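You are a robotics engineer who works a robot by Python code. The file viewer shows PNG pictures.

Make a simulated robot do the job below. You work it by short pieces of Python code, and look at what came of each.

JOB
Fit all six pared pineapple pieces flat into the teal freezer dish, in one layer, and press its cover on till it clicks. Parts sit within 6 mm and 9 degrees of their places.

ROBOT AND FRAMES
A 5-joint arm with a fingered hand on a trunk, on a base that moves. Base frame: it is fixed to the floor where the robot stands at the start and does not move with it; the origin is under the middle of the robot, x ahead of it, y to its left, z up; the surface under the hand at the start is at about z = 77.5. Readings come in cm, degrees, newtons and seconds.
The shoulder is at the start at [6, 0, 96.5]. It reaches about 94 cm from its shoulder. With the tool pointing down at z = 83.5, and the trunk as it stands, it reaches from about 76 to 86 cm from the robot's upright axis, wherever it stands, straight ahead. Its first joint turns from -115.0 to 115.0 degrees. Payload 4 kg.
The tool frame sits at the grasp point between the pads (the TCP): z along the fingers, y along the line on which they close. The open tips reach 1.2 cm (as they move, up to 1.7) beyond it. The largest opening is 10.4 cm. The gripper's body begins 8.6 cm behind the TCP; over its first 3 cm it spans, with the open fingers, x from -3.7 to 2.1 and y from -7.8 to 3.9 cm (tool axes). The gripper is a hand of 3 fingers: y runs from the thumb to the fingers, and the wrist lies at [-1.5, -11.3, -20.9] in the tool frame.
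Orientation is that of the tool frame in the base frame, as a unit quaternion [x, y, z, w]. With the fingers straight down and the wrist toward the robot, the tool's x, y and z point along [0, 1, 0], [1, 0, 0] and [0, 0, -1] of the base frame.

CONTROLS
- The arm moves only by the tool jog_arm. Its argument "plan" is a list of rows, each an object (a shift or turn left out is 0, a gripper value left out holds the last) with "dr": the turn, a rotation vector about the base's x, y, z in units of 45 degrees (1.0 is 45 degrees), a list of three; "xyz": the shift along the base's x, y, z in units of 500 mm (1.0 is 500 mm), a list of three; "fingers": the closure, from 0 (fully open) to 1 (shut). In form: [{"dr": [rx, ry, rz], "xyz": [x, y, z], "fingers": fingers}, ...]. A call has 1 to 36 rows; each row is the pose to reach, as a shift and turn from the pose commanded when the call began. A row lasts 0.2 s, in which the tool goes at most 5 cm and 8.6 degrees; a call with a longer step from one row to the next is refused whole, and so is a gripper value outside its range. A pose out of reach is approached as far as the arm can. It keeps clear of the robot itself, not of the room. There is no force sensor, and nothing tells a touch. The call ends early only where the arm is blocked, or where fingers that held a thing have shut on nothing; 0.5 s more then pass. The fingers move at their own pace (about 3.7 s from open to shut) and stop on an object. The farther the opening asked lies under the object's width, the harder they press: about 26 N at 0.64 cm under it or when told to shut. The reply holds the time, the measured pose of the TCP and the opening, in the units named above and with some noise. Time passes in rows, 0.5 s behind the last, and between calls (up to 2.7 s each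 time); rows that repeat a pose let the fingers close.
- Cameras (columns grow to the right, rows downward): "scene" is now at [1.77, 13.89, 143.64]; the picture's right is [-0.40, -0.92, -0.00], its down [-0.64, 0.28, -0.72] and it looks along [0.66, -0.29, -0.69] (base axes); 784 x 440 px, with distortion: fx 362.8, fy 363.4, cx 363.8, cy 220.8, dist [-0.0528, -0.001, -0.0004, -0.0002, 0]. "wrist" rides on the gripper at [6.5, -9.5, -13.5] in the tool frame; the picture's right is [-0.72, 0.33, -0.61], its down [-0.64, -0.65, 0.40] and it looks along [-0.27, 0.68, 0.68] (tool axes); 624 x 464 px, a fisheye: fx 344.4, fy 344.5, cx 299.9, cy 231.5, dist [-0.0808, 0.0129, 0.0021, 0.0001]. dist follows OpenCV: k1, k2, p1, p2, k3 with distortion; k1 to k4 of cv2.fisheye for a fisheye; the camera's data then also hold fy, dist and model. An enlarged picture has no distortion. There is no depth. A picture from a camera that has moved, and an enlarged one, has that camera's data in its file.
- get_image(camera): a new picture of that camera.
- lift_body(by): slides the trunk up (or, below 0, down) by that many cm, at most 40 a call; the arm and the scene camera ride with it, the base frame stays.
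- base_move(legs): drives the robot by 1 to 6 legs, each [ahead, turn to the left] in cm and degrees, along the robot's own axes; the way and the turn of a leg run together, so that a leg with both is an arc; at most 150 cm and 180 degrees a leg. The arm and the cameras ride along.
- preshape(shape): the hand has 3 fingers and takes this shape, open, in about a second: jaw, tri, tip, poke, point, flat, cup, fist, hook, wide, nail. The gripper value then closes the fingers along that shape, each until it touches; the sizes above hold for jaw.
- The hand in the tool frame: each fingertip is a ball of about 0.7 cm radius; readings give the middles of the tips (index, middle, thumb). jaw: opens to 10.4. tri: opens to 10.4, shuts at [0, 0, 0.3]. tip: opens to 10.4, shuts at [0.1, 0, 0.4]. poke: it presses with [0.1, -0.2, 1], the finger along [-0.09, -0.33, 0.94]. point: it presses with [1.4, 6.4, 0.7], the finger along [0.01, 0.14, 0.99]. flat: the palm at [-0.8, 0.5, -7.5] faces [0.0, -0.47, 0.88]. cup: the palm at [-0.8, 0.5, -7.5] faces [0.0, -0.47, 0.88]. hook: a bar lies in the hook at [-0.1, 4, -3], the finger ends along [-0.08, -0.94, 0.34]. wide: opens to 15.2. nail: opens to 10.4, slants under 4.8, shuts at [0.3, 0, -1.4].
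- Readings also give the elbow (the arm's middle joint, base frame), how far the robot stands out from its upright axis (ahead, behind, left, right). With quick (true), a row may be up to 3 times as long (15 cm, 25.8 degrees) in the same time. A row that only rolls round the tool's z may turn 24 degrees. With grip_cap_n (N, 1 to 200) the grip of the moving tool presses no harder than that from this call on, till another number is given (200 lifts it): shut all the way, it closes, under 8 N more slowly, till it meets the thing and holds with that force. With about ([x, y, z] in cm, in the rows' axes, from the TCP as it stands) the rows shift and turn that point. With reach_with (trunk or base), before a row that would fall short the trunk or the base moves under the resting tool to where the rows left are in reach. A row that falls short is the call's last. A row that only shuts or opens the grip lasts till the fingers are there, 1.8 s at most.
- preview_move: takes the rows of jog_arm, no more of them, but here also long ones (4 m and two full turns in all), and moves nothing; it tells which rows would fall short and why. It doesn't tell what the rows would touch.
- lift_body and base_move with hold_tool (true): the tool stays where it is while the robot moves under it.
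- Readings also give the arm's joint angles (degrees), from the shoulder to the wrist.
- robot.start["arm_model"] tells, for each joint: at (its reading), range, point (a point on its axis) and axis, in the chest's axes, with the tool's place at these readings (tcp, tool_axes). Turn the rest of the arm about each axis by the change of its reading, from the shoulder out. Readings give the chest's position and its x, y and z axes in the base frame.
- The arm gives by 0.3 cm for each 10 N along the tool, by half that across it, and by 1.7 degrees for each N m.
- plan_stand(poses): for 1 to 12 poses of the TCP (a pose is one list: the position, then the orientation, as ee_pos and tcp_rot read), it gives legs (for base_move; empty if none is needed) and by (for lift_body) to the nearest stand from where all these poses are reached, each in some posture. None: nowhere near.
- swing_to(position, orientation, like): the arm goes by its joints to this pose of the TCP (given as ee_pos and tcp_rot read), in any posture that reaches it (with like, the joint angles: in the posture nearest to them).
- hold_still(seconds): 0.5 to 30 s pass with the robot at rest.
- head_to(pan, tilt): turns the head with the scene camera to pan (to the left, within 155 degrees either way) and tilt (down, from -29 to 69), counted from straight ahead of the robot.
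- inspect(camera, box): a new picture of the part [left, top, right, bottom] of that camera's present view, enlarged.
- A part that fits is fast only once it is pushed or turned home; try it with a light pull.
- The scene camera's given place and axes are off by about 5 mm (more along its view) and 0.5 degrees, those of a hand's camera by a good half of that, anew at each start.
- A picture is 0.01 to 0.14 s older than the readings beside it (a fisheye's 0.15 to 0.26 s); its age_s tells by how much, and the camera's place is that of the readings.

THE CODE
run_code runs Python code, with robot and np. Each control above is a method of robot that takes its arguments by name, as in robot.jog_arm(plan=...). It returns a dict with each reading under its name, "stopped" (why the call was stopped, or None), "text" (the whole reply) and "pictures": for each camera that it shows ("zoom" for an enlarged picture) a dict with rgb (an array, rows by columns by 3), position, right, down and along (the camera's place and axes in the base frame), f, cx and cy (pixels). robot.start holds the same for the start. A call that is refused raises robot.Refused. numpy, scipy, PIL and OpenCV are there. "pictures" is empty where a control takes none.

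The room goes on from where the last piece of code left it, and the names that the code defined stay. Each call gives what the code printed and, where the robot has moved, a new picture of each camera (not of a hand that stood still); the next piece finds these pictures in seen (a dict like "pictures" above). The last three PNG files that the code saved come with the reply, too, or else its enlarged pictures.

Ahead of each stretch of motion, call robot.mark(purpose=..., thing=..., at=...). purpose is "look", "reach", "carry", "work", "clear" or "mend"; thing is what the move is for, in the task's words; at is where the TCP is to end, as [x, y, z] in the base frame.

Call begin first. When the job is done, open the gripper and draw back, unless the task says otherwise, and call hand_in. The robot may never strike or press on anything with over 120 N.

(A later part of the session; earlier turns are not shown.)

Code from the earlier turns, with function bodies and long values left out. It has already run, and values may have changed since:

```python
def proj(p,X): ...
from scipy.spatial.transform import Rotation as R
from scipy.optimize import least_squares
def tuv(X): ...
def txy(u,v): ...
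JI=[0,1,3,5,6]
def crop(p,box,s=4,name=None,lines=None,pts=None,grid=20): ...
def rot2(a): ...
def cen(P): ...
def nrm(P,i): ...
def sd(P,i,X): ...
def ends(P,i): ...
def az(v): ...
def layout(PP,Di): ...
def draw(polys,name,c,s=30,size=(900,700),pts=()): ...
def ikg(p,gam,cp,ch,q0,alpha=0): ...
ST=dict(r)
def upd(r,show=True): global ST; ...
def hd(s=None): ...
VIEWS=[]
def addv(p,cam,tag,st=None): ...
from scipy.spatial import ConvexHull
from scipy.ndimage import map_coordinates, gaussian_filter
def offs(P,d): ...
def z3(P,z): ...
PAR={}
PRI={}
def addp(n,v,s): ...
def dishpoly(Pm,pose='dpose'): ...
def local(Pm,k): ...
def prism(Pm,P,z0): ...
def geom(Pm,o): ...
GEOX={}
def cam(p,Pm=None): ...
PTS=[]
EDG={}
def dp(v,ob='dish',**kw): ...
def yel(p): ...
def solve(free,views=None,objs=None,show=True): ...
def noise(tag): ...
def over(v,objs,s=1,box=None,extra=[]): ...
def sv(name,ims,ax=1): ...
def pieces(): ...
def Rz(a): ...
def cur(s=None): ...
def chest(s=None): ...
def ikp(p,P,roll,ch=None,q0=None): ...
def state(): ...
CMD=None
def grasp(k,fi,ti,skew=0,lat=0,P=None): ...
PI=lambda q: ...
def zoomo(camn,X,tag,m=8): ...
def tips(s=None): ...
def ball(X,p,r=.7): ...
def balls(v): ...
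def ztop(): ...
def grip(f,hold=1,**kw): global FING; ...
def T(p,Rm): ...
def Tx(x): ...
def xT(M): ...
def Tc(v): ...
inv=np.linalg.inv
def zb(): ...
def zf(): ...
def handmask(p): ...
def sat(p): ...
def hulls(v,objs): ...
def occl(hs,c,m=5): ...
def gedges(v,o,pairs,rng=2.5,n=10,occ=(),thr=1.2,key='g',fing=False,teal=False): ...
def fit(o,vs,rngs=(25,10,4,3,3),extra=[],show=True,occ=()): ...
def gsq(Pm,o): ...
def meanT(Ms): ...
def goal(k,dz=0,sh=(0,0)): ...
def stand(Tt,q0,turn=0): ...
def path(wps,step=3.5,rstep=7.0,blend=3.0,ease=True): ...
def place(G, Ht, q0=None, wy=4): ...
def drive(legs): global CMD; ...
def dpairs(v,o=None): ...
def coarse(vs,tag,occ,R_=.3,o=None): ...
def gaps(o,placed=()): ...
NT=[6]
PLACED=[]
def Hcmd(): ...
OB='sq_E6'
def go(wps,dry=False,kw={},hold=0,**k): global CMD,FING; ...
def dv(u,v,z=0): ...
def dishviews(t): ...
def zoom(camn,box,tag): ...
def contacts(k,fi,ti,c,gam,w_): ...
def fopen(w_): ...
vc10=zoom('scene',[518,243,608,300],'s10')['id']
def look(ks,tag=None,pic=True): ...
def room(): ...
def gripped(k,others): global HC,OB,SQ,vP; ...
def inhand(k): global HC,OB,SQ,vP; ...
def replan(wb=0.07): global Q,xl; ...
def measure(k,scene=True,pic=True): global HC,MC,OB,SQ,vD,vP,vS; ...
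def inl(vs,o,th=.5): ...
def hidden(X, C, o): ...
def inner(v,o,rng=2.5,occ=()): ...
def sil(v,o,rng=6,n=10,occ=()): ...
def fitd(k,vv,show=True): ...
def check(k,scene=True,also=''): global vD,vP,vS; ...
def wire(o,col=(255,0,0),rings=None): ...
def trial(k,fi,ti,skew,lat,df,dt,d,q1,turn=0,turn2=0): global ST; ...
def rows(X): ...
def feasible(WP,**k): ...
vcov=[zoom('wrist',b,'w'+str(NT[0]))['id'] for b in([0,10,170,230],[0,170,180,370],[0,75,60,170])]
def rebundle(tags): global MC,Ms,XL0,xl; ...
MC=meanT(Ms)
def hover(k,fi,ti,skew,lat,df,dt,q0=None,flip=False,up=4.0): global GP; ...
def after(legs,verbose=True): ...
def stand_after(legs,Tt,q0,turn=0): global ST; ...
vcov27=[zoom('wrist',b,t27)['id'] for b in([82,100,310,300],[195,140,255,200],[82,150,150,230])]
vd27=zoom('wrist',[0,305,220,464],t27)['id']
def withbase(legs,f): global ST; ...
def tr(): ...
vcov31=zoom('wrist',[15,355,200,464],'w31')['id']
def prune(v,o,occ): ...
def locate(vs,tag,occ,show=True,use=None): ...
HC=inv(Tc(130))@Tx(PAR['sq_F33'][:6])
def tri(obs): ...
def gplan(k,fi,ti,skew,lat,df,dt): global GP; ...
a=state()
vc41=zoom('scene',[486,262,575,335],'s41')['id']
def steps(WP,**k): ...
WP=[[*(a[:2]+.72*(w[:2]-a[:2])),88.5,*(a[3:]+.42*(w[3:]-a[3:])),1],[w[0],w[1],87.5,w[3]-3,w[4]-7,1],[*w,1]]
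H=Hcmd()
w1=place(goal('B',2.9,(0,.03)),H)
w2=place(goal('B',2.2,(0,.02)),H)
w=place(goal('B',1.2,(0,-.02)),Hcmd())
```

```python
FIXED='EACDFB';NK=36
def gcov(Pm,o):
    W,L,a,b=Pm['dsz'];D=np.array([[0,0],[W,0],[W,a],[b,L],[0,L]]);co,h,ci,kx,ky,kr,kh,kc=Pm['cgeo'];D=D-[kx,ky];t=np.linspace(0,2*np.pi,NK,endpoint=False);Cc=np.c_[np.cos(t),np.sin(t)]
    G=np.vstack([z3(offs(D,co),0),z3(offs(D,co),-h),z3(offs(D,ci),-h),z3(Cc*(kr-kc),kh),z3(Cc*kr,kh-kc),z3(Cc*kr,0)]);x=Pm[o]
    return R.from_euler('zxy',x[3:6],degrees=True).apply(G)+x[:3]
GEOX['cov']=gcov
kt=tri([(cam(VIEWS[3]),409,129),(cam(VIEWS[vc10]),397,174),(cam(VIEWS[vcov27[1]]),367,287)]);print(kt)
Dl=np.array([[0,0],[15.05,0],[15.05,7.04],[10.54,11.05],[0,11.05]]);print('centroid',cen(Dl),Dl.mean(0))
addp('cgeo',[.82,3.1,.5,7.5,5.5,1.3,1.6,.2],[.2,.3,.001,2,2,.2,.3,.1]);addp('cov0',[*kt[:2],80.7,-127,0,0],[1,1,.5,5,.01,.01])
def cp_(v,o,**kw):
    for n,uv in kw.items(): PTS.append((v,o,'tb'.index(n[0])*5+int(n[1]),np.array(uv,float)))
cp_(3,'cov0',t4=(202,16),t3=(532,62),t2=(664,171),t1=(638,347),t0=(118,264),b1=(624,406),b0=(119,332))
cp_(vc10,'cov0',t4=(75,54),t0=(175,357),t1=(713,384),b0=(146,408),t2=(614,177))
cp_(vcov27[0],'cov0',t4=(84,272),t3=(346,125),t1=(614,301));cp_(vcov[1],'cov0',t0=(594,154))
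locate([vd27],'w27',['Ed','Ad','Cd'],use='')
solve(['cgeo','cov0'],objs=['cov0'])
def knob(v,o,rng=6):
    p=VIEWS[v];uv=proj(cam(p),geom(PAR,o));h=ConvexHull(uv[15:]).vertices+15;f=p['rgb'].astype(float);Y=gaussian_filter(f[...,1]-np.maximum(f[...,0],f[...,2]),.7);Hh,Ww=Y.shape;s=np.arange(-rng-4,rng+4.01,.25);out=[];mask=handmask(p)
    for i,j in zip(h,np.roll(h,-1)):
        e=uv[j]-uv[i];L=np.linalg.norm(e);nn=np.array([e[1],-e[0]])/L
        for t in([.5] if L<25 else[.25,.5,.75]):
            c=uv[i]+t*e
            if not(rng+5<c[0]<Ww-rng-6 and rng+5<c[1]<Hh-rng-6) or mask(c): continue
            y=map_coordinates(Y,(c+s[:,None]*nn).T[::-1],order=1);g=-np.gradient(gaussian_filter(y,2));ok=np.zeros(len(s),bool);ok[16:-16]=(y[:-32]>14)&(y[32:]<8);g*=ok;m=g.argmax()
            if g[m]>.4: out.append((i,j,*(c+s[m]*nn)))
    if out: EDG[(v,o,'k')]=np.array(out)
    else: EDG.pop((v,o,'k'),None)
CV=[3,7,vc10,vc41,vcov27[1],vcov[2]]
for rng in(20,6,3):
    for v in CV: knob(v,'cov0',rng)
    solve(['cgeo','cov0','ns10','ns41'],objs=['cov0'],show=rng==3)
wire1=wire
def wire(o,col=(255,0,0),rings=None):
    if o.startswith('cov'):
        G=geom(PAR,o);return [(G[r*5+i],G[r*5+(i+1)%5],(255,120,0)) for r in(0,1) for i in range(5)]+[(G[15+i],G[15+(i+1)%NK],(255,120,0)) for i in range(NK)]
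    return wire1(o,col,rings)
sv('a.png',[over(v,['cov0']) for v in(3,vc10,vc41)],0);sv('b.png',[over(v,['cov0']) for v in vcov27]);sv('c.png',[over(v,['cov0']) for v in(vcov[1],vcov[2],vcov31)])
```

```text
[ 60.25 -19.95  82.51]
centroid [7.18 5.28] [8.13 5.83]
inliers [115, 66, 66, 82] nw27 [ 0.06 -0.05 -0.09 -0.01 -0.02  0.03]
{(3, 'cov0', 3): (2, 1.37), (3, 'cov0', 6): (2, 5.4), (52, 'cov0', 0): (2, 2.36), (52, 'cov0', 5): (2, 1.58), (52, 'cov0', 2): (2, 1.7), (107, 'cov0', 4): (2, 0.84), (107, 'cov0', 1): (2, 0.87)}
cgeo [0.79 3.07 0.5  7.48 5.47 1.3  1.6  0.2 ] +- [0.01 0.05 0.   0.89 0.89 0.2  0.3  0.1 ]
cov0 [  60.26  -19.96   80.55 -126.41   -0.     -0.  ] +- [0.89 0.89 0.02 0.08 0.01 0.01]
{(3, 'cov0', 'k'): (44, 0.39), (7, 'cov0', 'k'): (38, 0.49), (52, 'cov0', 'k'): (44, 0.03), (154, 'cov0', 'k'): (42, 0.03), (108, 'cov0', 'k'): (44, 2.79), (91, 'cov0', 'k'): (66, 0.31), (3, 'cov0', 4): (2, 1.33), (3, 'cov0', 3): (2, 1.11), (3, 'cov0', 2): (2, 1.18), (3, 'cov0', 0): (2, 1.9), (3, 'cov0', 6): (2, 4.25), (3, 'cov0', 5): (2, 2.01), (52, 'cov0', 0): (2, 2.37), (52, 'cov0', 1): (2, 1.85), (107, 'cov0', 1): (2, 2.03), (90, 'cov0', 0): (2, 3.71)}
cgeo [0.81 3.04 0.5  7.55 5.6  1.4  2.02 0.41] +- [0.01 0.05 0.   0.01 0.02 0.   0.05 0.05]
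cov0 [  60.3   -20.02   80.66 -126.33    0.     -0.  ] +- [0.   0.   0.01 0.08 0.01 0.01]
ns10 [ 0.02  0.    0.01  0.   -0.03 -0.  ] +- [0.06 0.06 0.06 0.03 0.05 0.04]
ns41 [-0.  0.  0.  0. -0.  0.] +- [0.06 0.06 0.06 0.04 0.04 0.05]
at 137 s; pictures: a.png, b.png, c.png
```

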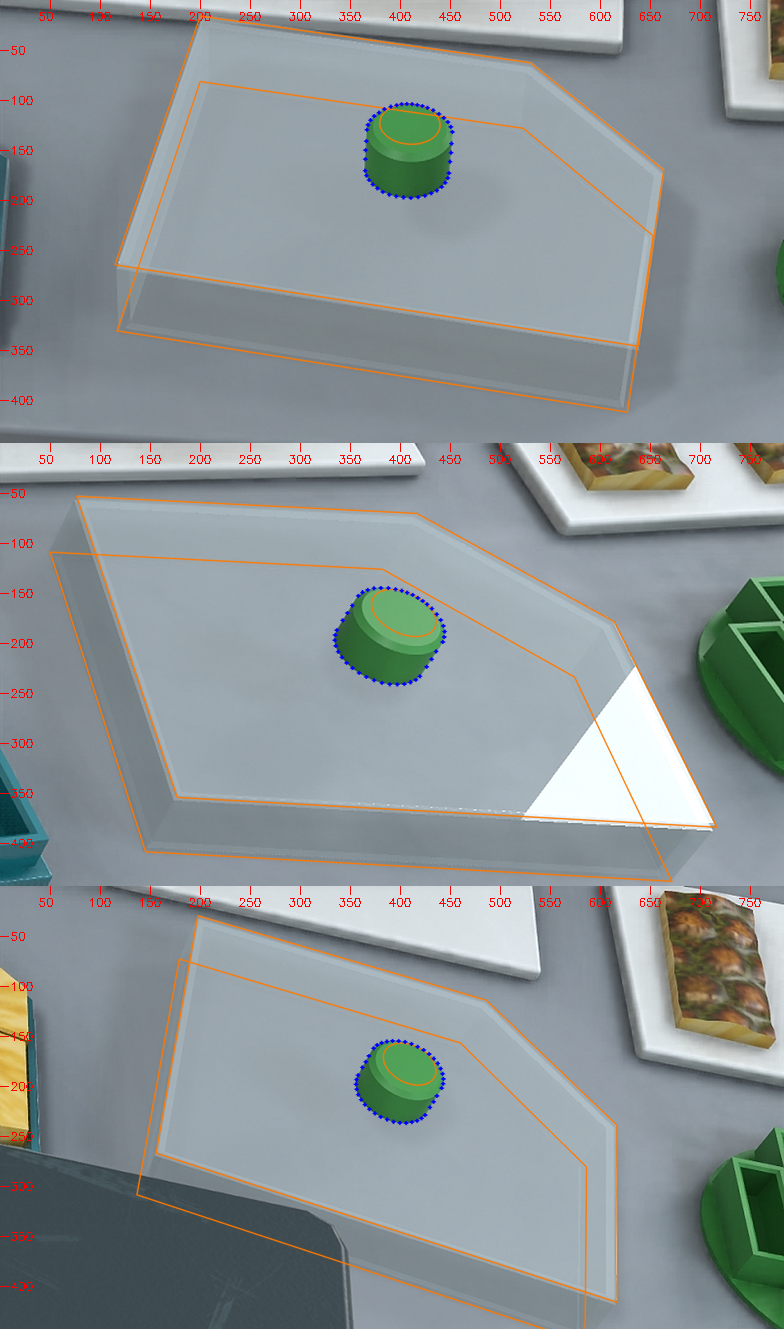

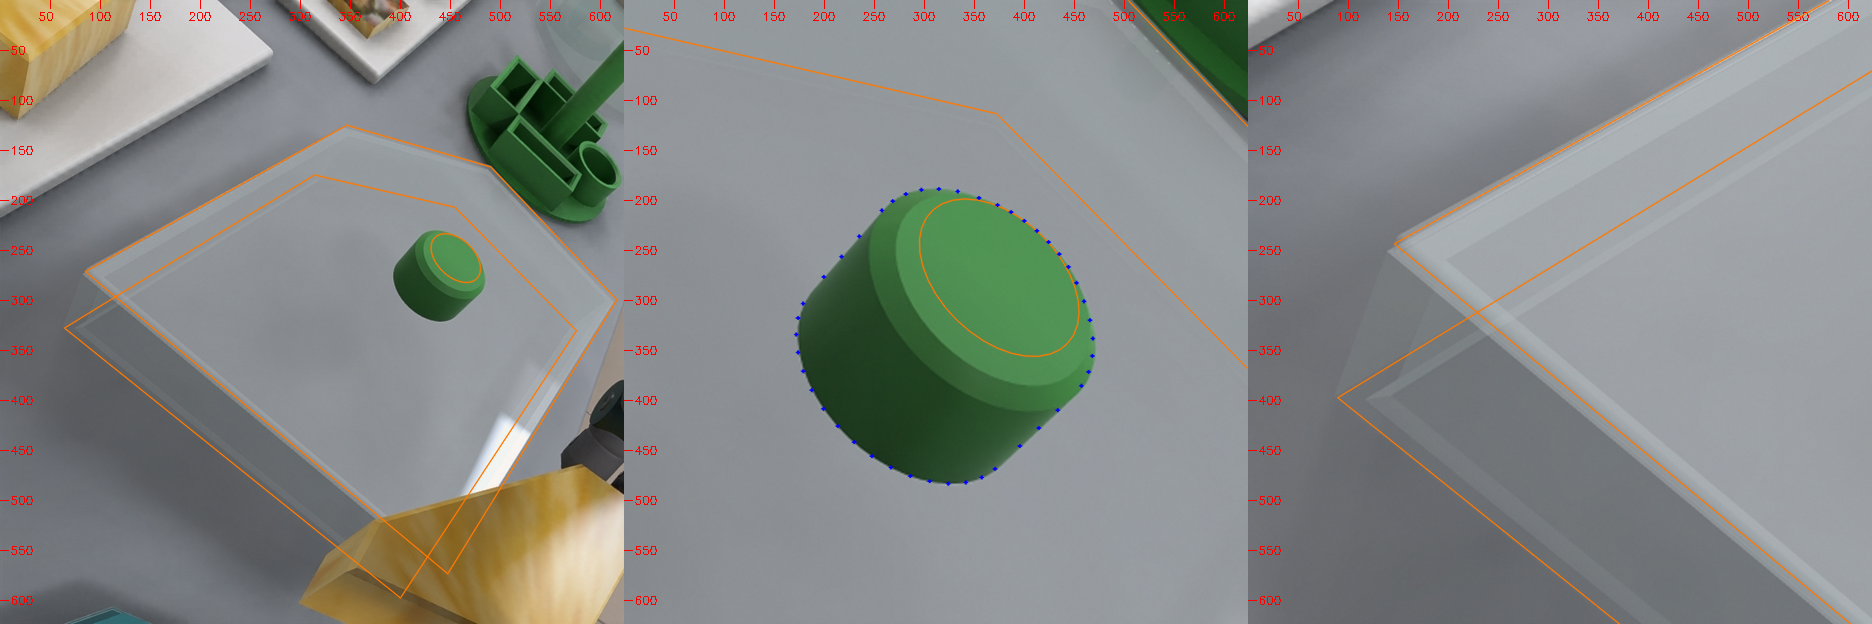

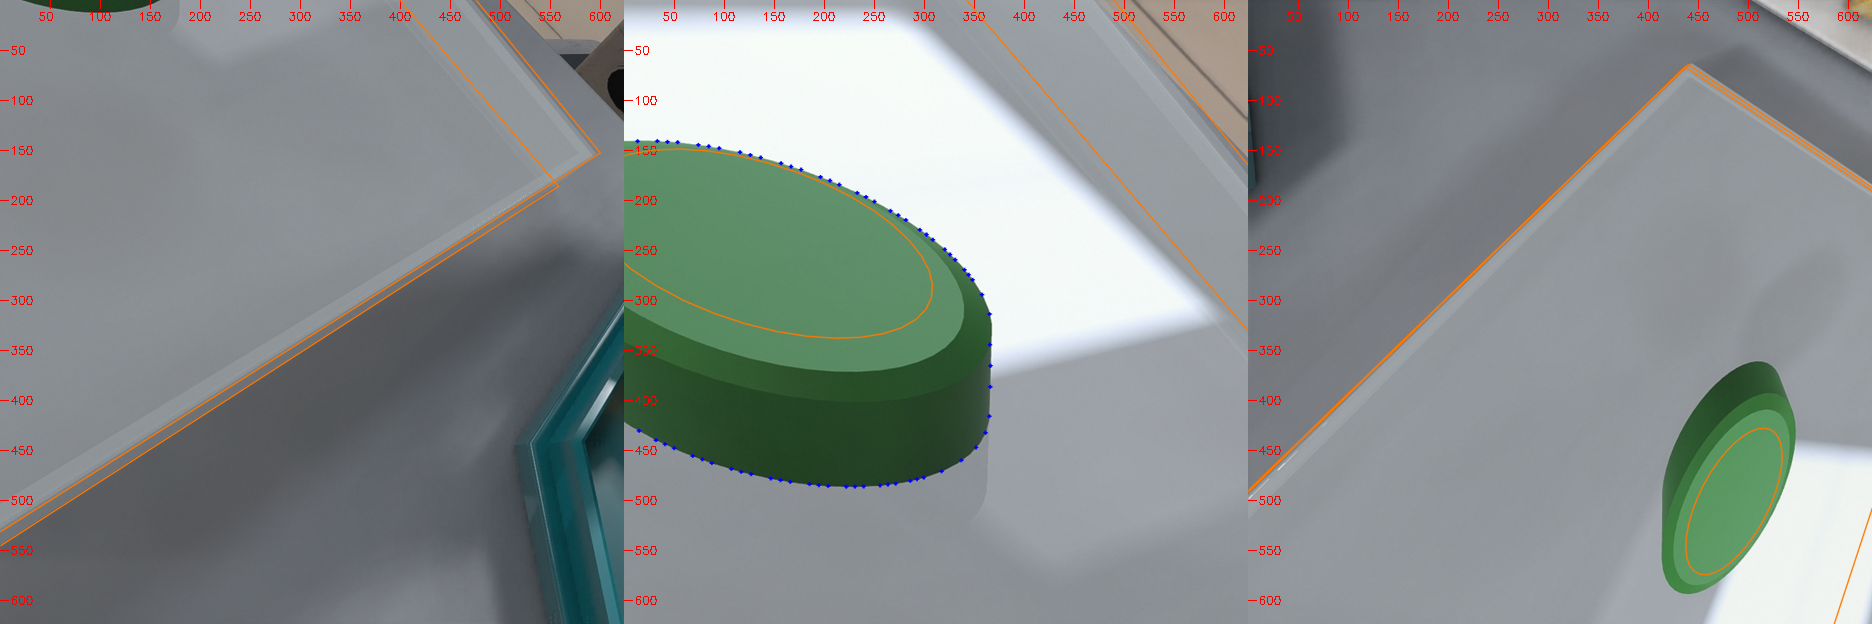

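```python
PAR['cgeo'][:]=[.8,3.05,.55,7.525,5.525,1.4,1.8,.2];PRI['cgeo']=(PAR['cgeo'].copy(),np.array([.05,.1,.001,.001,.001,.02,.05,.001]))
for rng in(6,3):
    for v in CV: knob(v,'cov0',rng)
    solve(['cgeo','cov0','ns10','ns41','nw27'],objs=['cov0'],show=False)
print(PAR['cgeo'],PAR['cov0'],tuv(PAR['cov0']))
def cgoal(dz=0,sh=(0,0)):
    d=PAR['dpose'];return Tx(np.r_[d[:2]+rot2(d[2])@(PAR['cgeo'][3:5]+np.array(sh)),PAR['zt'][0]+PAR['dpr'][5]+PAR['cgeo'][1]+dz,d[2],0,0])
def cplan(roll=166):
    global GP
    K=PAR['cov0'][:3];p=K+[0,0,1.5];P=217
    for i in range(4):
        P=least_squares(lambda x:[ikp(p,x[0],roll)[1][2,1]*57.3-1],[P]).x[0];q,Rt,e=ikp(p,P,roll);p=K+[0,0,1.5]+np.r_[(.15*Rt[:,0]+.13*Rt[:,1])[:2],0]
    GP=dict(w=np.r_[p,P,roll],f=.55);print('cover grasp',GP['w'],q[JI],e);print('place',stand(cgoal()@inv(inv(T(p,Rt))@Tx(PAR['cov0'])),q))
withbase([[-24,0]],cplan)
robot.mark(purpose='reach',thing='cover',at=GP['w'][:3].round(1).tolist())
drive([[-24,0]]);cplan();a=GP['w'].copy();a[2]+=3.2
r=go([[*a,GP['f']]],step=1.5,hold=1)
```

```text
[0.78 3.15 0.55 7.53 5.53 1.4  1.8  0.2 ] [  60.31  -20.02   80.66 -126.34   -0.      0.  ] [34.81  8.09]
ends [ 27.36 -39.74] psi 89.3 nearest to table 38.3
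cover grasp [ 60.12 -20.08  82.16 218.86 166.  ] [104.5   58.06  68.96  91.84 166.  ] 2.1316282072803006e-14
place (array([ 92.64,  53.07,  76.89,  88.9 , 166.  ,  11.55]), array([ 15.81, -39.6 ]), np.float64(2.745537130977027e-11))
{'stopped': None, 'clock': 139.4, 'ee_pos': [60.73, -22.78, 87.66], 'tcp_rot': [-0.456, 0.888, 0.053, 0.042], 'width': 6.35, 'fingertips': [[0.72, 3.93, 0.35], [-1.09, 3.89, 0.46], [-0.01, -4.04, 0.27]], 'joint angles': [105.5, 59.1, 0.0, 57.8, 0.0, 103.9, 168.9], 'robot x, y, heading': [21.29, 8.6, 60.9], 'chest position': [21.36, 8.78, 106.33]} hd 61.25 uv [ 27.54 -39.8 ]
cover grasp [ 60.12 -20.08  82.16 218.86 166.  ] [104.1   57.93  69.02  91.91 166.  ] 1.4210854715202004e-14
place (array([ 92.24,  52.93,  76.94,  88.98, 166.  ,  11.55]), array([ 15.99, -39.62]), np.float64(2.525268882891396e-11))
{'stopped': None, 'clock': 141.1, 'ee_pos': [60.06, -20.24, 85.33], 'tcp_rot': [-0.485, 0.871, 0.043, 0.062], 'width': 4.7, 'fingertips': [[0.6, 3.06, 0.5], [-1.06, 3.07, 0.42], [-0.05, -3.14, 0.23]], 'joint angles': [104.0, 54.7, 0.0, 69.5, 0.0, 94.5, 166.1], 'robot x, y, heading': [21.3, 8.61, 60.9], 'chest position': [21.38, 8.82, 106.33]} hd 61.24 uv [ 27.49 -39.8 ]
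7 rows; err [-0.06 -0.16 -0.03] [-0.18 -0.07 -0.  ]
at 141 s; pictures: scene, wrist
```

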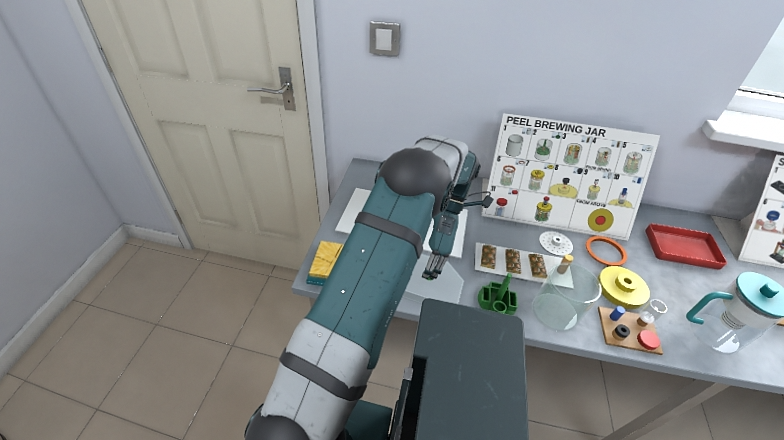

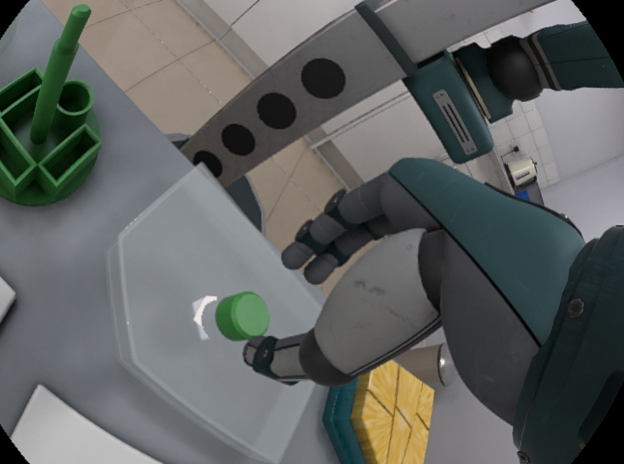

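```python
NT[0]=45;noise('w45');noise('s45')
st=tri([(cam(dict(seen['scene'],cam='scene',tag='s45')),508,277),(cam(dict(seen['wrist'],cam='wrist',tag='w45')),80,10)]);print('stick top',tuv(st),st[2],'camera',tuv(seen['wrist']['position']),seen['wrist']['position'][2])
def cviews(o,t,m=22):
    G=geom(PAR,o);return [zoomo('wrist',G[15:],t,14)]+[zoomo('wrist',G[[i,i+5]],t,m) for i in(1,2,3,4)]
v45=cviews('cov0','w45',35);vd45=zoom('wrist',[315,350,440,464],'w45')['id']
locate([vd45],'w45',[m+'d' for m in PLACED])
for rng in(20,5): knob(v45[0],'cov0',rng);solve(['nw45'],views=[vd45,v45[0]],show=rng==5)
print('tool by camera - cmd',(Tc(v45[0])@inv(MC))[:3,3]-CMD[0])
def enh(v,objs=[],k=4,extra=[]):
    p=VIEWS[v];f=p['rgb'].astype(float);b=gaussian_filter(f,(25,25,0));q=cam(p);q['rgb']=np.clip(.5*b+64+k*(gaussian_filter(f,(.7,.7,0))-b),0,255).astype(np.uint8);h,w=f.shape[:2];pts=[e[:,2:4] for kk,e in EDG.items() if kk[0]==v and kk[1] in objs]
    return crop(q,(0,0,w,h),1,None,sum([wire(o) for o in objs],[])+extra,np.vstack(pts) if pts else None,grid=50)
sv('a.png',[np.hstack([enh(v) for v in x]) for x in(v45[1:3],v45[3:5])],0);sv('b.png',[np.hstack([enh(v,['cov0']) for v in x]) for x in(v45[1:3],v45[3:5])],0)
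```

```text
stick top [52.11  6.52] 87.73699884599247 camera [44.18 17.07] 97.5
inliers [120, 54, 62, 54] nw45 [-0.02 -0.04  0.22 -0.16  0.07 -0.02]
{(173, 'dish', 'g'): (21, 5.06), (173, 'Dd'): (8, 2.84), (173, 'Bd'): (11, 5.67), (173, 'Ed'): (10, 0.5), (173, 'Ad'): (4, 0.72), (173, 'Ed', 'g'): (25, 0.36), (173, 'Ad', 'g'): (14, 0.39), (173, 'Cd', 'g'): (17, 0.79), (173, 'Dd', 'g'): (74, 0.21), (173, 'Fd', 'g'): (21, 0.26), (173, 'Bd', 'g'): (37, 0.47), (168, 'cov0', 'k'): (73, 0.25)}
nw45 [ 0.02  0.13 -0.01  0.04  0.01  0.  ] +- [0.01 0.01 0.01 0.03 0.04 0.02]
tool by camera - cmd [-0.04 -0.04 -0.08]
at 141 s; pictures: a.png, b.png
```

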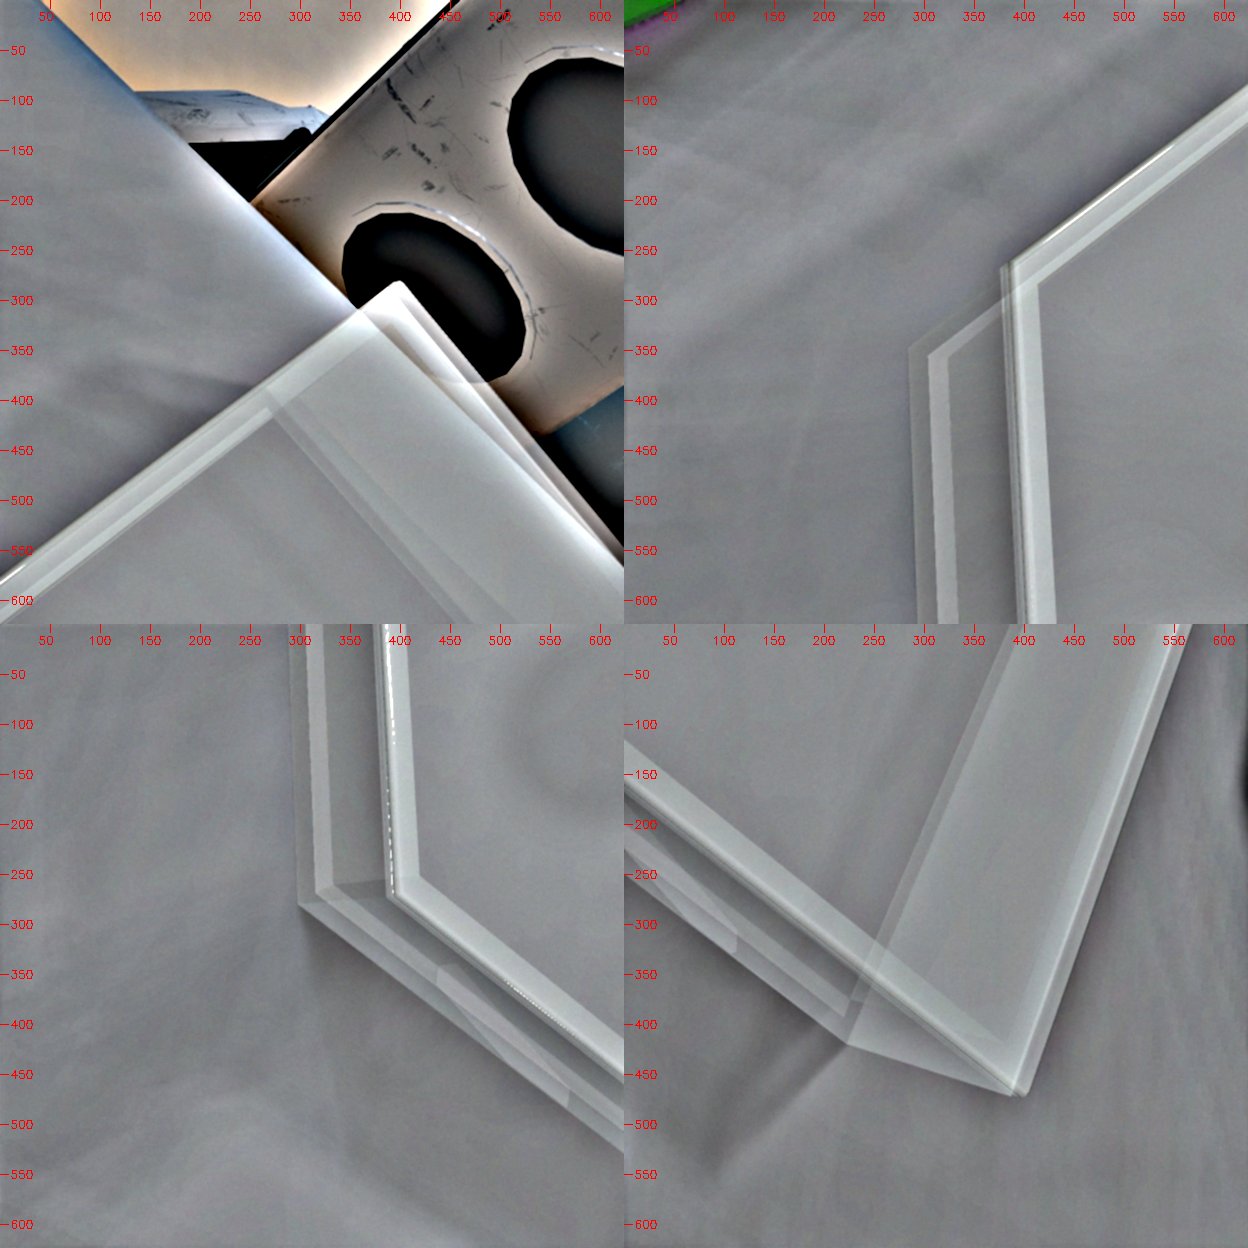

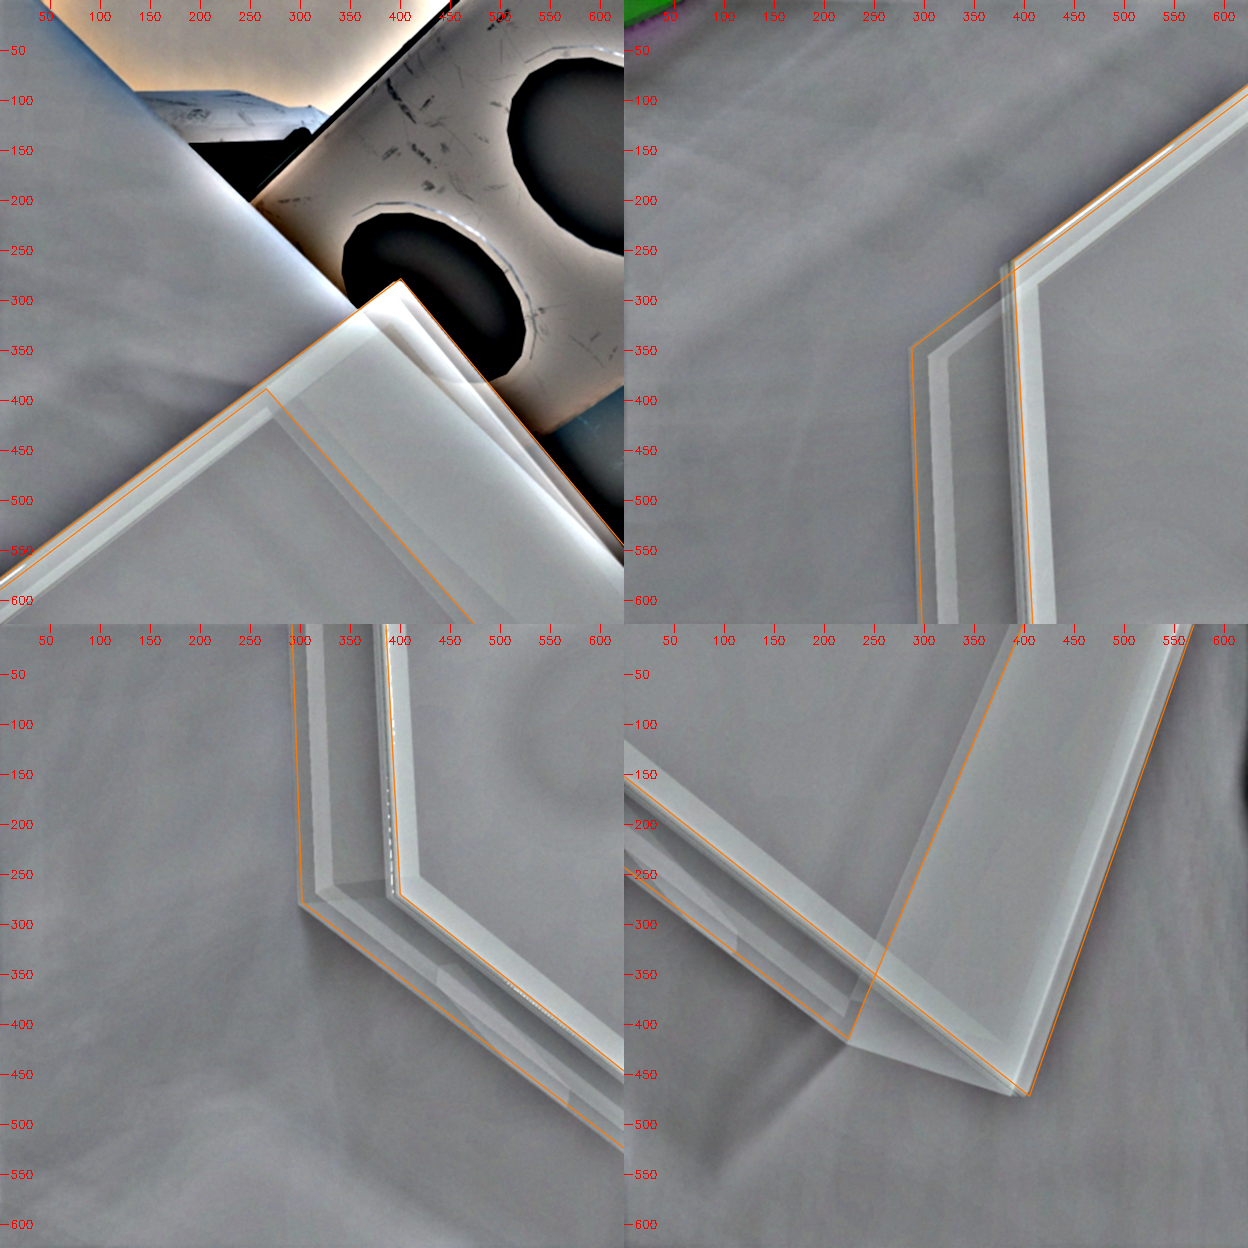

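```python
addp('cg2',[.3,.03],[.1,.03]);PAR['cgeo'][2]=.52;PRI['cgeo'][1][2]=.1
def gcov(Pm,o):
    W,L,a,b=Pm['dsz'];D=np.array([[0,0],[W,0],[W,a],[b,L],[0,L]]);co,h,ci,kx,ky,kr,kh,kc=Pm['cgeo'];tp,bv=Pm['cg2'];D=D-[kx,ky];t=np.linspace(0,2*np.pi,NK,endpoint=False);Cc=np.c_[np.cos(t),np.sin(t)]
    G=np.vstack([z3(offs(D,co-bv),0),z3(offs(D,co),-h),z3(offs(D,ci),-tp),z3(Cc*(kr-kc),kh),z3(Cc*kr,kh-kc),z3(Cc*kr,0)]);x=Pm[o]
    return R.from_euler('zxy',x[3:6],degrees=True).apply(G)+x[:3]
GEOX['cov']=gcov
def cedges(v,o,rng):
    G=geom(PAR,o);C=cam(VIEWS[v])['position'];pr=[]
    for i in range(5):
        j=(i+1)%5;d=sd(G[:5],i,C)/(C[2]-G[0,2]);m=15+2*NK
        if d<-.2: pr.append((i,j,m))
        if d>.1: pr.append((5+i,5+j,m))
        if d>-.1: pr.append((10+i,10+j,5+i) if d>0 else (10+i,10+j,i))
    return gedges(v,o,pr,rng,n=14,thr=.5,fing=True)
for k in [k for k in EDG if k[0]==vd45]: EDG.pop(k)
PTS[:]=[q for q in PTS if q[:3]!=(3,'cov0',6)]
for v,i,uv in[(1,1,(399,281)),(2,7,(285,349)),(2,12,(413,285)),(3,8,(298,281)),(3,13,(419,253)),(4,9,(224,421)),(4,14,(383,416)),(4,4,(403,472))]: PTS.append((v45[v],'cov0',i,np.array(uv,float)))
FR=['cgeo','cg2','cov0','ns10','ns41','nw27','nw45'];solve(FR,objs=['cov0'],show=False)
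for rng in(3,2):
    for v in v45[1:]+[vcov27[0],vcov27[2]]: cedges(v,'cov0',rng)
    for v in CV+[v45[0]]: knob(v,'cov0',3)
    solve(FR,objs=['cov0'],show=rng==2)
sv('b.png',[np.hstack([enh(v,['cov0']) for v in x]) for x in(v45[1:3],v45[3:5])],0);print(PAR['cov0'][2]-PAR['cgeo'][1],PAR['zt'])
print('tool by camera - cmd',(Tc(v45[0])@inv(MC))[:3,3]-CMD[0])
```

```text
{(3, 'cov0', 'k'): (44, 0.49), (7, 'cov0', 'k'): (38, 0.26), (52, 'cov0', 'k'): (44, 0.02), (154, 'cov0', 'k'): (42, 0.03), (108, 'cov0', 'k'): (44, 0.04), (91, 'cov0', 'k'): (66, 0.24), (168, 'cov0', 'k'): (76, 0.22), (169, 'cov0', 'g'): (27, 0.1), (170, 'cov0', 'g'): (42, 0.13), (171, 'cov0', 'g'): (56, 0.15), (172, 'cov0', 'g'): (42, 0.08), (107, 'cov0', 'g'): (77, 0.18), (109, 'cov0', 'g'): (40, 0.16), (3, 'cov0', 2): (2, 1.87), (3, 'cov0', 1): (2, 2.5), (3, 'cov0', 0): (2, 1.44), (3, 'cov0', 5): (2, 1.31), (52, 'cov0', 4): (2, 2.72), (52, 'cov0', 0): (2, 4.49), (52, 'cov0', 1): (2, 2.15), (52, 'cov0', 5): (2, 1.6), (107, 'cov0', 4): (2, 3.54), (107, 'cov0', 1): (2, 2.33), (169, 'cov0', 1): (2, 1.54), (170, 'cov0', 7): (2, 2.29), (170, 'cov0', 12): (2, 0.88), (171, 'cov0', 8): (2, 1.1), (171, 'cov0', 13): (2, 1.06), (172, 'cov0', 14): (2, 3.2), (172, 'cov0', 4): (2, 1.72)}
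cgeo [0.83 3.16 0.49 7.53 5.52 1.4  1.8  0.2 ] +- [0.01 0.01 0.01 0.   0.   0.   0.01 0.  ]
cg2 [0.29 0.06] +- [0.01 0.01]
cov0 [  60.31  -20.02   80.66 -126.41   -0.     -0.  ] +- [0.   0.   0.01 0.04 0.01 0.01]
ns10 [ 0.01  0.    0.01 -0.   -0.01  0.01] +- [0.06 0.06 0.06 0.03 0.05 0.04]
ns41 [-0.    0.01  0.01  0.   -0.    0.  ] +- [0.06 0.06 0.06 0.04 0.04 0.05]
nw27 [ 0.1  -0.08 -0.13  0.02  0.    0.03] +- [0.02 0.02 0.02 0.05 0.05 0.04]
nw45 [ 0.    0.13  0.   -0.   -0.03 -0.01] +- [0.01 0.02 0.02 0.04 0.03 0.04]
77.50228284922122 [77.59]
tool by camera - cmd [-0.04 -0.04 -0.07]
at 141 s; pictures: b.png
```

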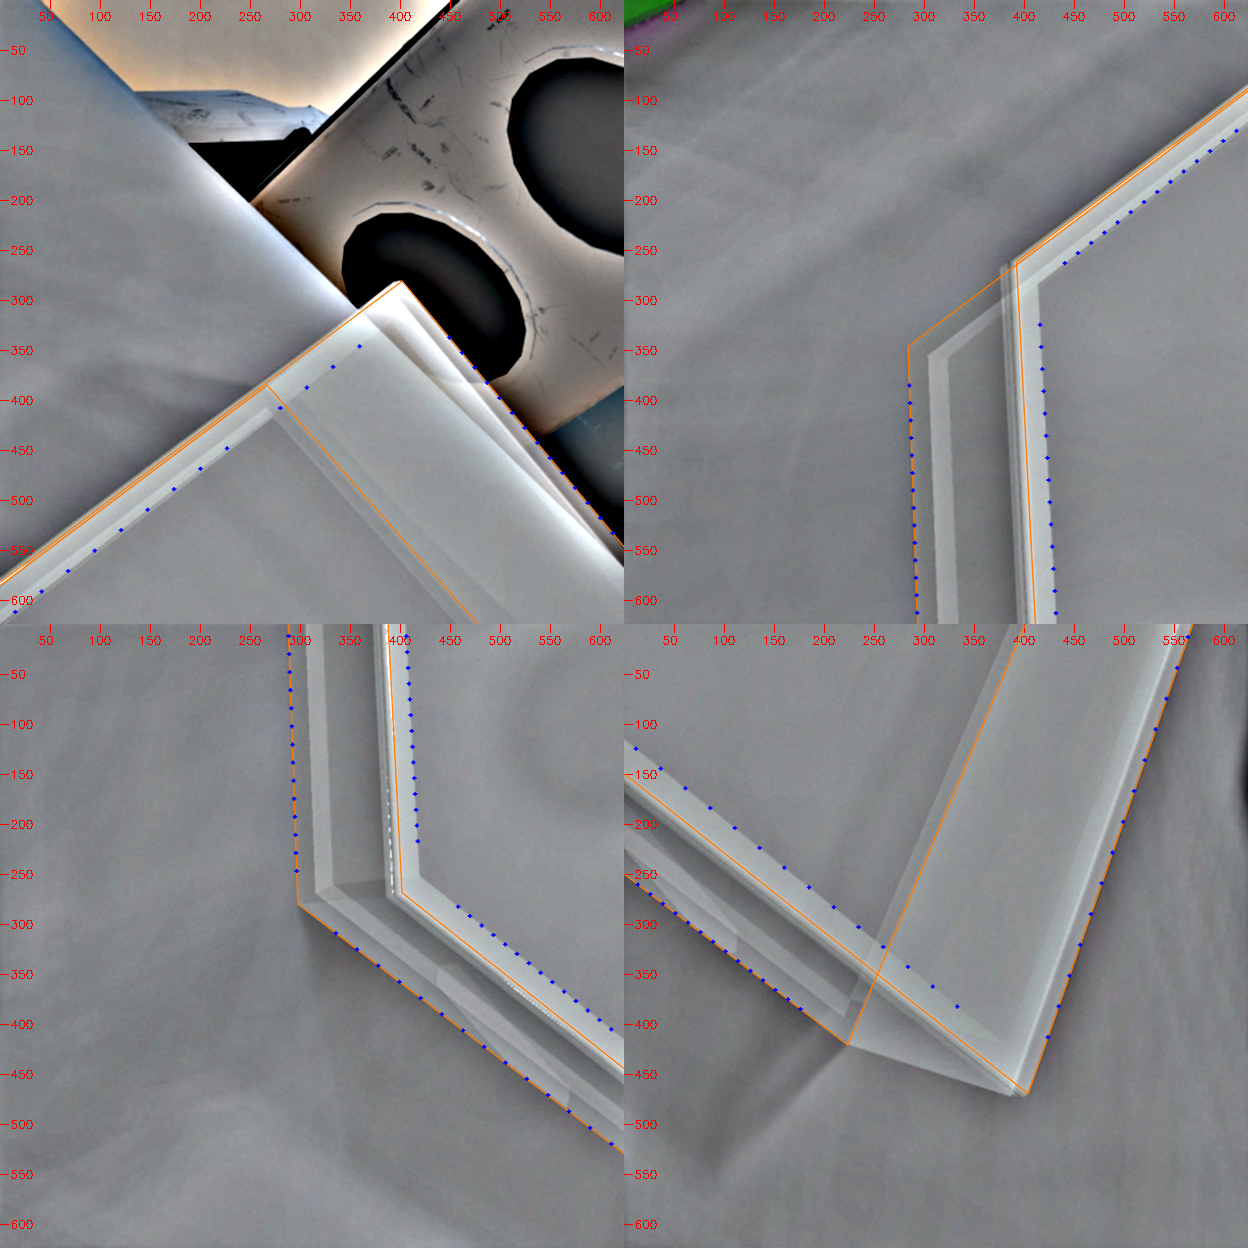

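```python
a=GP['w'].copy();a[:3]+=[.03,.03,.05];GP['a']=a
r=go([[*a,GP['f']]],step=1.2,ease=False);r=grip(1.0,grip_cap_n=24)
def cfit(o,vs,show=True,starts=None):
    x0=PAR[o].copy();res=[]
    def run(rngs):
        for rng in rngs:
            for v in vs: cedges(v,o,rng)
            knob(vs[0],o,max(rng,3));solve([o],views=vs,objs=[o],show=False)
    for k in [k for k in EDG if k[1]==o]: EDG.pop(k)
    sg=PRI[o][1].copy();PRI[o][1][3:]=.3
    for rng in(20,5): knob(vs[0],o,rng);solve([o],views=vs,objs=[o],show=False)
    PRI[o][1][:]=sg;x0=PAR[o].copy()
    for d in starts or[(0,0,0),(1.5,0,0),(-1.5,0,0),(0,1.5,0),(0,-1.5,0),(0,0,1.5),(0,0,-1.5),(3,0,0),(-3,0,0)]:
        PAR[o][:]=x0+np.r_[0,0,0,d];run((14,7,3,2));res.append((inl(vs,o,.6),PAR[o].copy()))
    PAR[o][:]=max(res,key=lambda a:a[0])[1];run((2,2));print([a[0] for a in res]);solve([o],views=vs,objs=[o],show=show)
def cshow(o,vs,more=[]): sv('a.png',[np.hstack([enh(v,[o]+more,3) for v in x]) for x in(vs[1:3],vs[3:5])],0)
NT[0]=46;noise('w46');addp('cov46',PAR['cov0'],[.5,.5,.3,5,2,2]);vC=cviews('cov46','w46',40);cfit('cov46',vC);cshow('cov46',vC);sv('b.png',[over(vC[0],['cov46'],extra=balls(vC[0]))])
HC=inv(Tc(vC[0]))@Tx(PAR['cov46']);print('in tool',xT(MC@HC),'tips over cover',(inv(MC@HC)@np.c_[ST['fingertips'],np.ones(3)].T)[:3].T)
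```

```text
{'stopped': None, 'clock': 142.3, 'ee_pos': [60.02, -20.01, 82.19], 'tcp_rot': [-0.485, 0.871, 0.043, 0.062], 'width': 4.7, 'fingertips': [[0.6, 3.06, 0.5], [-1.06, 3.07, 0.42], [-0.05, -3.14, 0.23]], 'joint angles': [104.0, 57.6, 0.0, 69.5, 0.0, 91.6, 166.1], 'robot x, y, heading': [21.3, 8.61, 60.9], 'chest position': [21.38, 8.82, 106.33]} hd 61.24 uv [ 27.49 -39.8 ]
4 rows; err [-0.13  0.04 -0.02] [-0.18 -0.07 -0.  ]
{'stopped': None, 'clock': 144.3, 'ee_pos': [60.03, -20.0, 82.21], 'tcp_rot': [-0.485, 0.871, 0.043, 0.062], 'width': 1.94, 'fingertips': [[0.68, 1.49, 0.42], [-1.13, 1.3, 0.24], [0.02, -2.1, 0.21]], 'joint angles': [104.0, 57.6, 0.0, 69.5, 0.0, 91.6, 166.1], 'robot x, y, heading': [21.3, 8.61, 60.9], 'chest position': [21.39, 8.82, 106.33]} hd 61.24 uv [ 27.49 -39.79]
[178, 177, 177, 177, 177, 178, 178, 177, 177]
{(174, 'cov46', 'k'): (59, 0.26), (175, 'cov46', 'g'): (28, 0.78), (176, 'cov46', 'g'): (39, 0.15), (177, 'cov46', 'g'): (56, 0.3), (178, 'cov46', 'g'): (42, 0.1)}
cov46 [  60.3   -20.13   80.69 -125.91   -0.12   -0.05] +- [0.   0.   0.   0.02 0.03 0.02]
in tool [   0.04   -0.22    1.51  175.78   -1.05 -171.4 ] tips over cover [[ 0.92 -1.63  1.01]
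 [-0.85 -1.56  1.46]
 [ 0.04  1.91  1.25]]
at 144 s; pictures: scene, wrist, a.png, b.png
```

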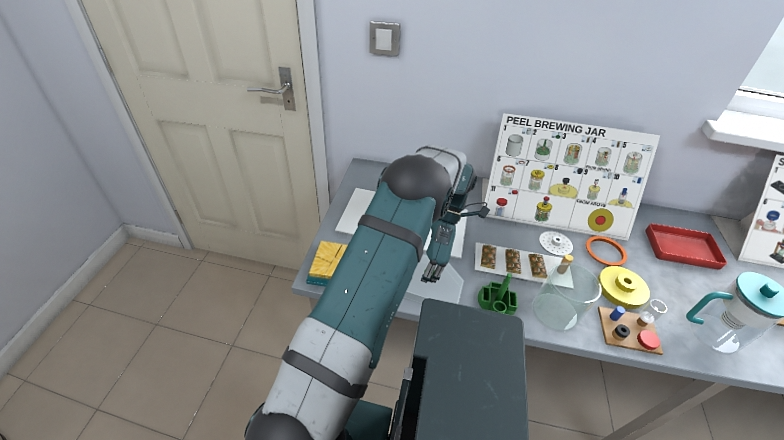

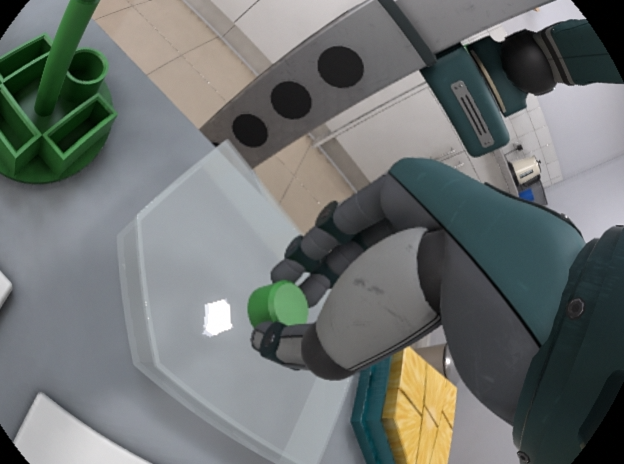

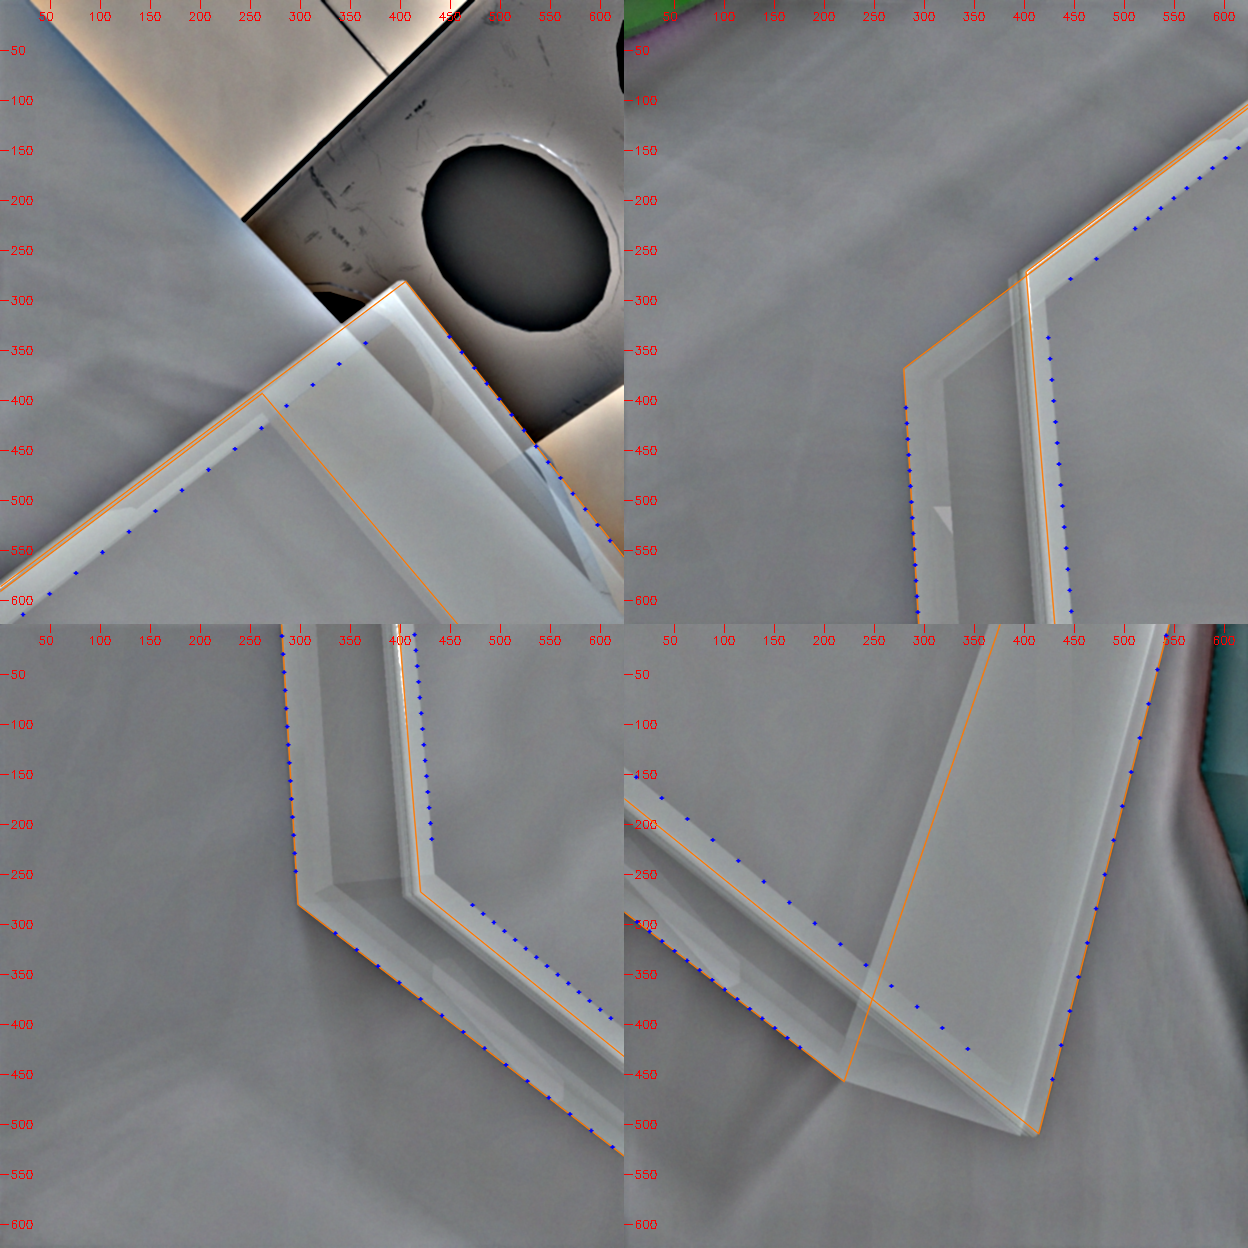

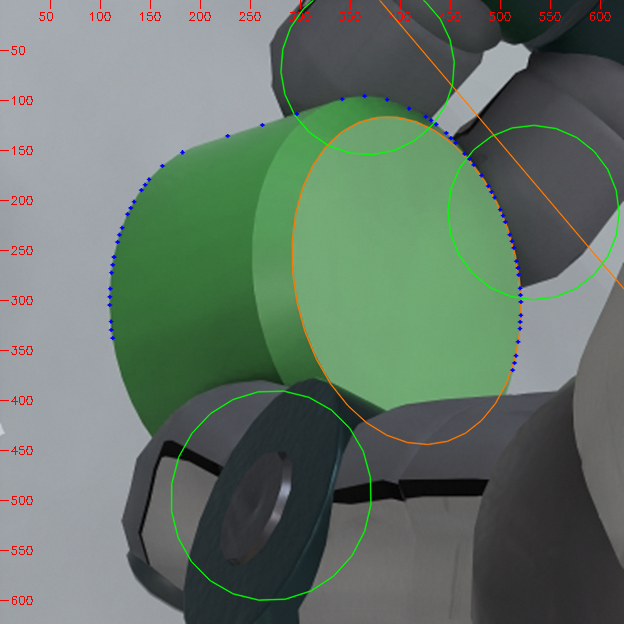

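```python
robot.mark(purpose='carry',thing='cover',at=(cgoal()[:3,3]+[0,0,1.5]).round(1).tolist())
a=GP['a'].copy();a[2]+=5.5;r=go([[*a,1]],step=1.3)
def cinhand():
    global HC,OB,vC
    NT[0]+=1;t='w%d'%NT[0];noise(t);OB='cov%d'%NT[0];addp(OB,xT(T(*cur())@MC@HC),1);vC=cviews(OB,t,40);addp(OB,xT(Tc(vC[0])@HC),[.2,.2,.2,3,3,3]);print('prior',PAR[OB]);cfit(OB,vC);cshow(OB,vC)
    HC=inv(Tc(vC[0]))@Tx(PAR[OB]);print('in tool',xT(MC@HC))
cinhand();print(stand(cgoal()@inv(MC@HC),ST['joint angles']))
```

```text
{'stopped': None, 'clock': 145.9, 'ee_pos': [60.21, -19.93, 87.68], 'tcp_rot': [-0.485, 0.871, 0.043, 0.062], 'width': 1.75, 'fingertips': [[0.82, 1.42, 0.4], [-1.0, 1.47, 0.38], [-0.09, -1.97, 0.32]], 'joint angles': [103.9, 52.5, 0.0, 69.6, 0.0, 96.7, 166.2], 'robot x, y, heading': [21.3, 8.61, 60.9], 'chest position': [21.38, 8.82, 106.33]} hd 61.24 uv [ 27.49 -39.8 ]
7 rows; err [ 0.06  0.12 -0.03] [-0.18 -0.07  0.  ]
prior [  60.42  -20.08   86.18 -125.9    -0.25   -0.14]
[79, 80, 81, 81, 63, 82, 64, 214, 60]
{(179, 'cov47', 'k'): (61, 0.26), (180, 'cov47', 'g'): (28, 0.37), (181, 'cov47', 'g'): (42, 0.05), (182, 'cov47', 'g'): (56, 0.13), (183, 'cov47', 'g'): (42, 0.17)}
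cov47 [  60.43  -20.07   86.17 -120.94   -0.82   -1.07] +- [0.   0.   0.   0.02 0.03 0.02]
in tool [   0.02   -0.23    1.52 -179.27   -2.14 -171.41]
(array([ 97.16,  54.31,  74.61,  91.04, 166.55,  15.58]), array([ 11.92, -39.55]), np.float64(1.1368683772161603e-13))
at 146 s; pictures: scene, wrist, a.png
```

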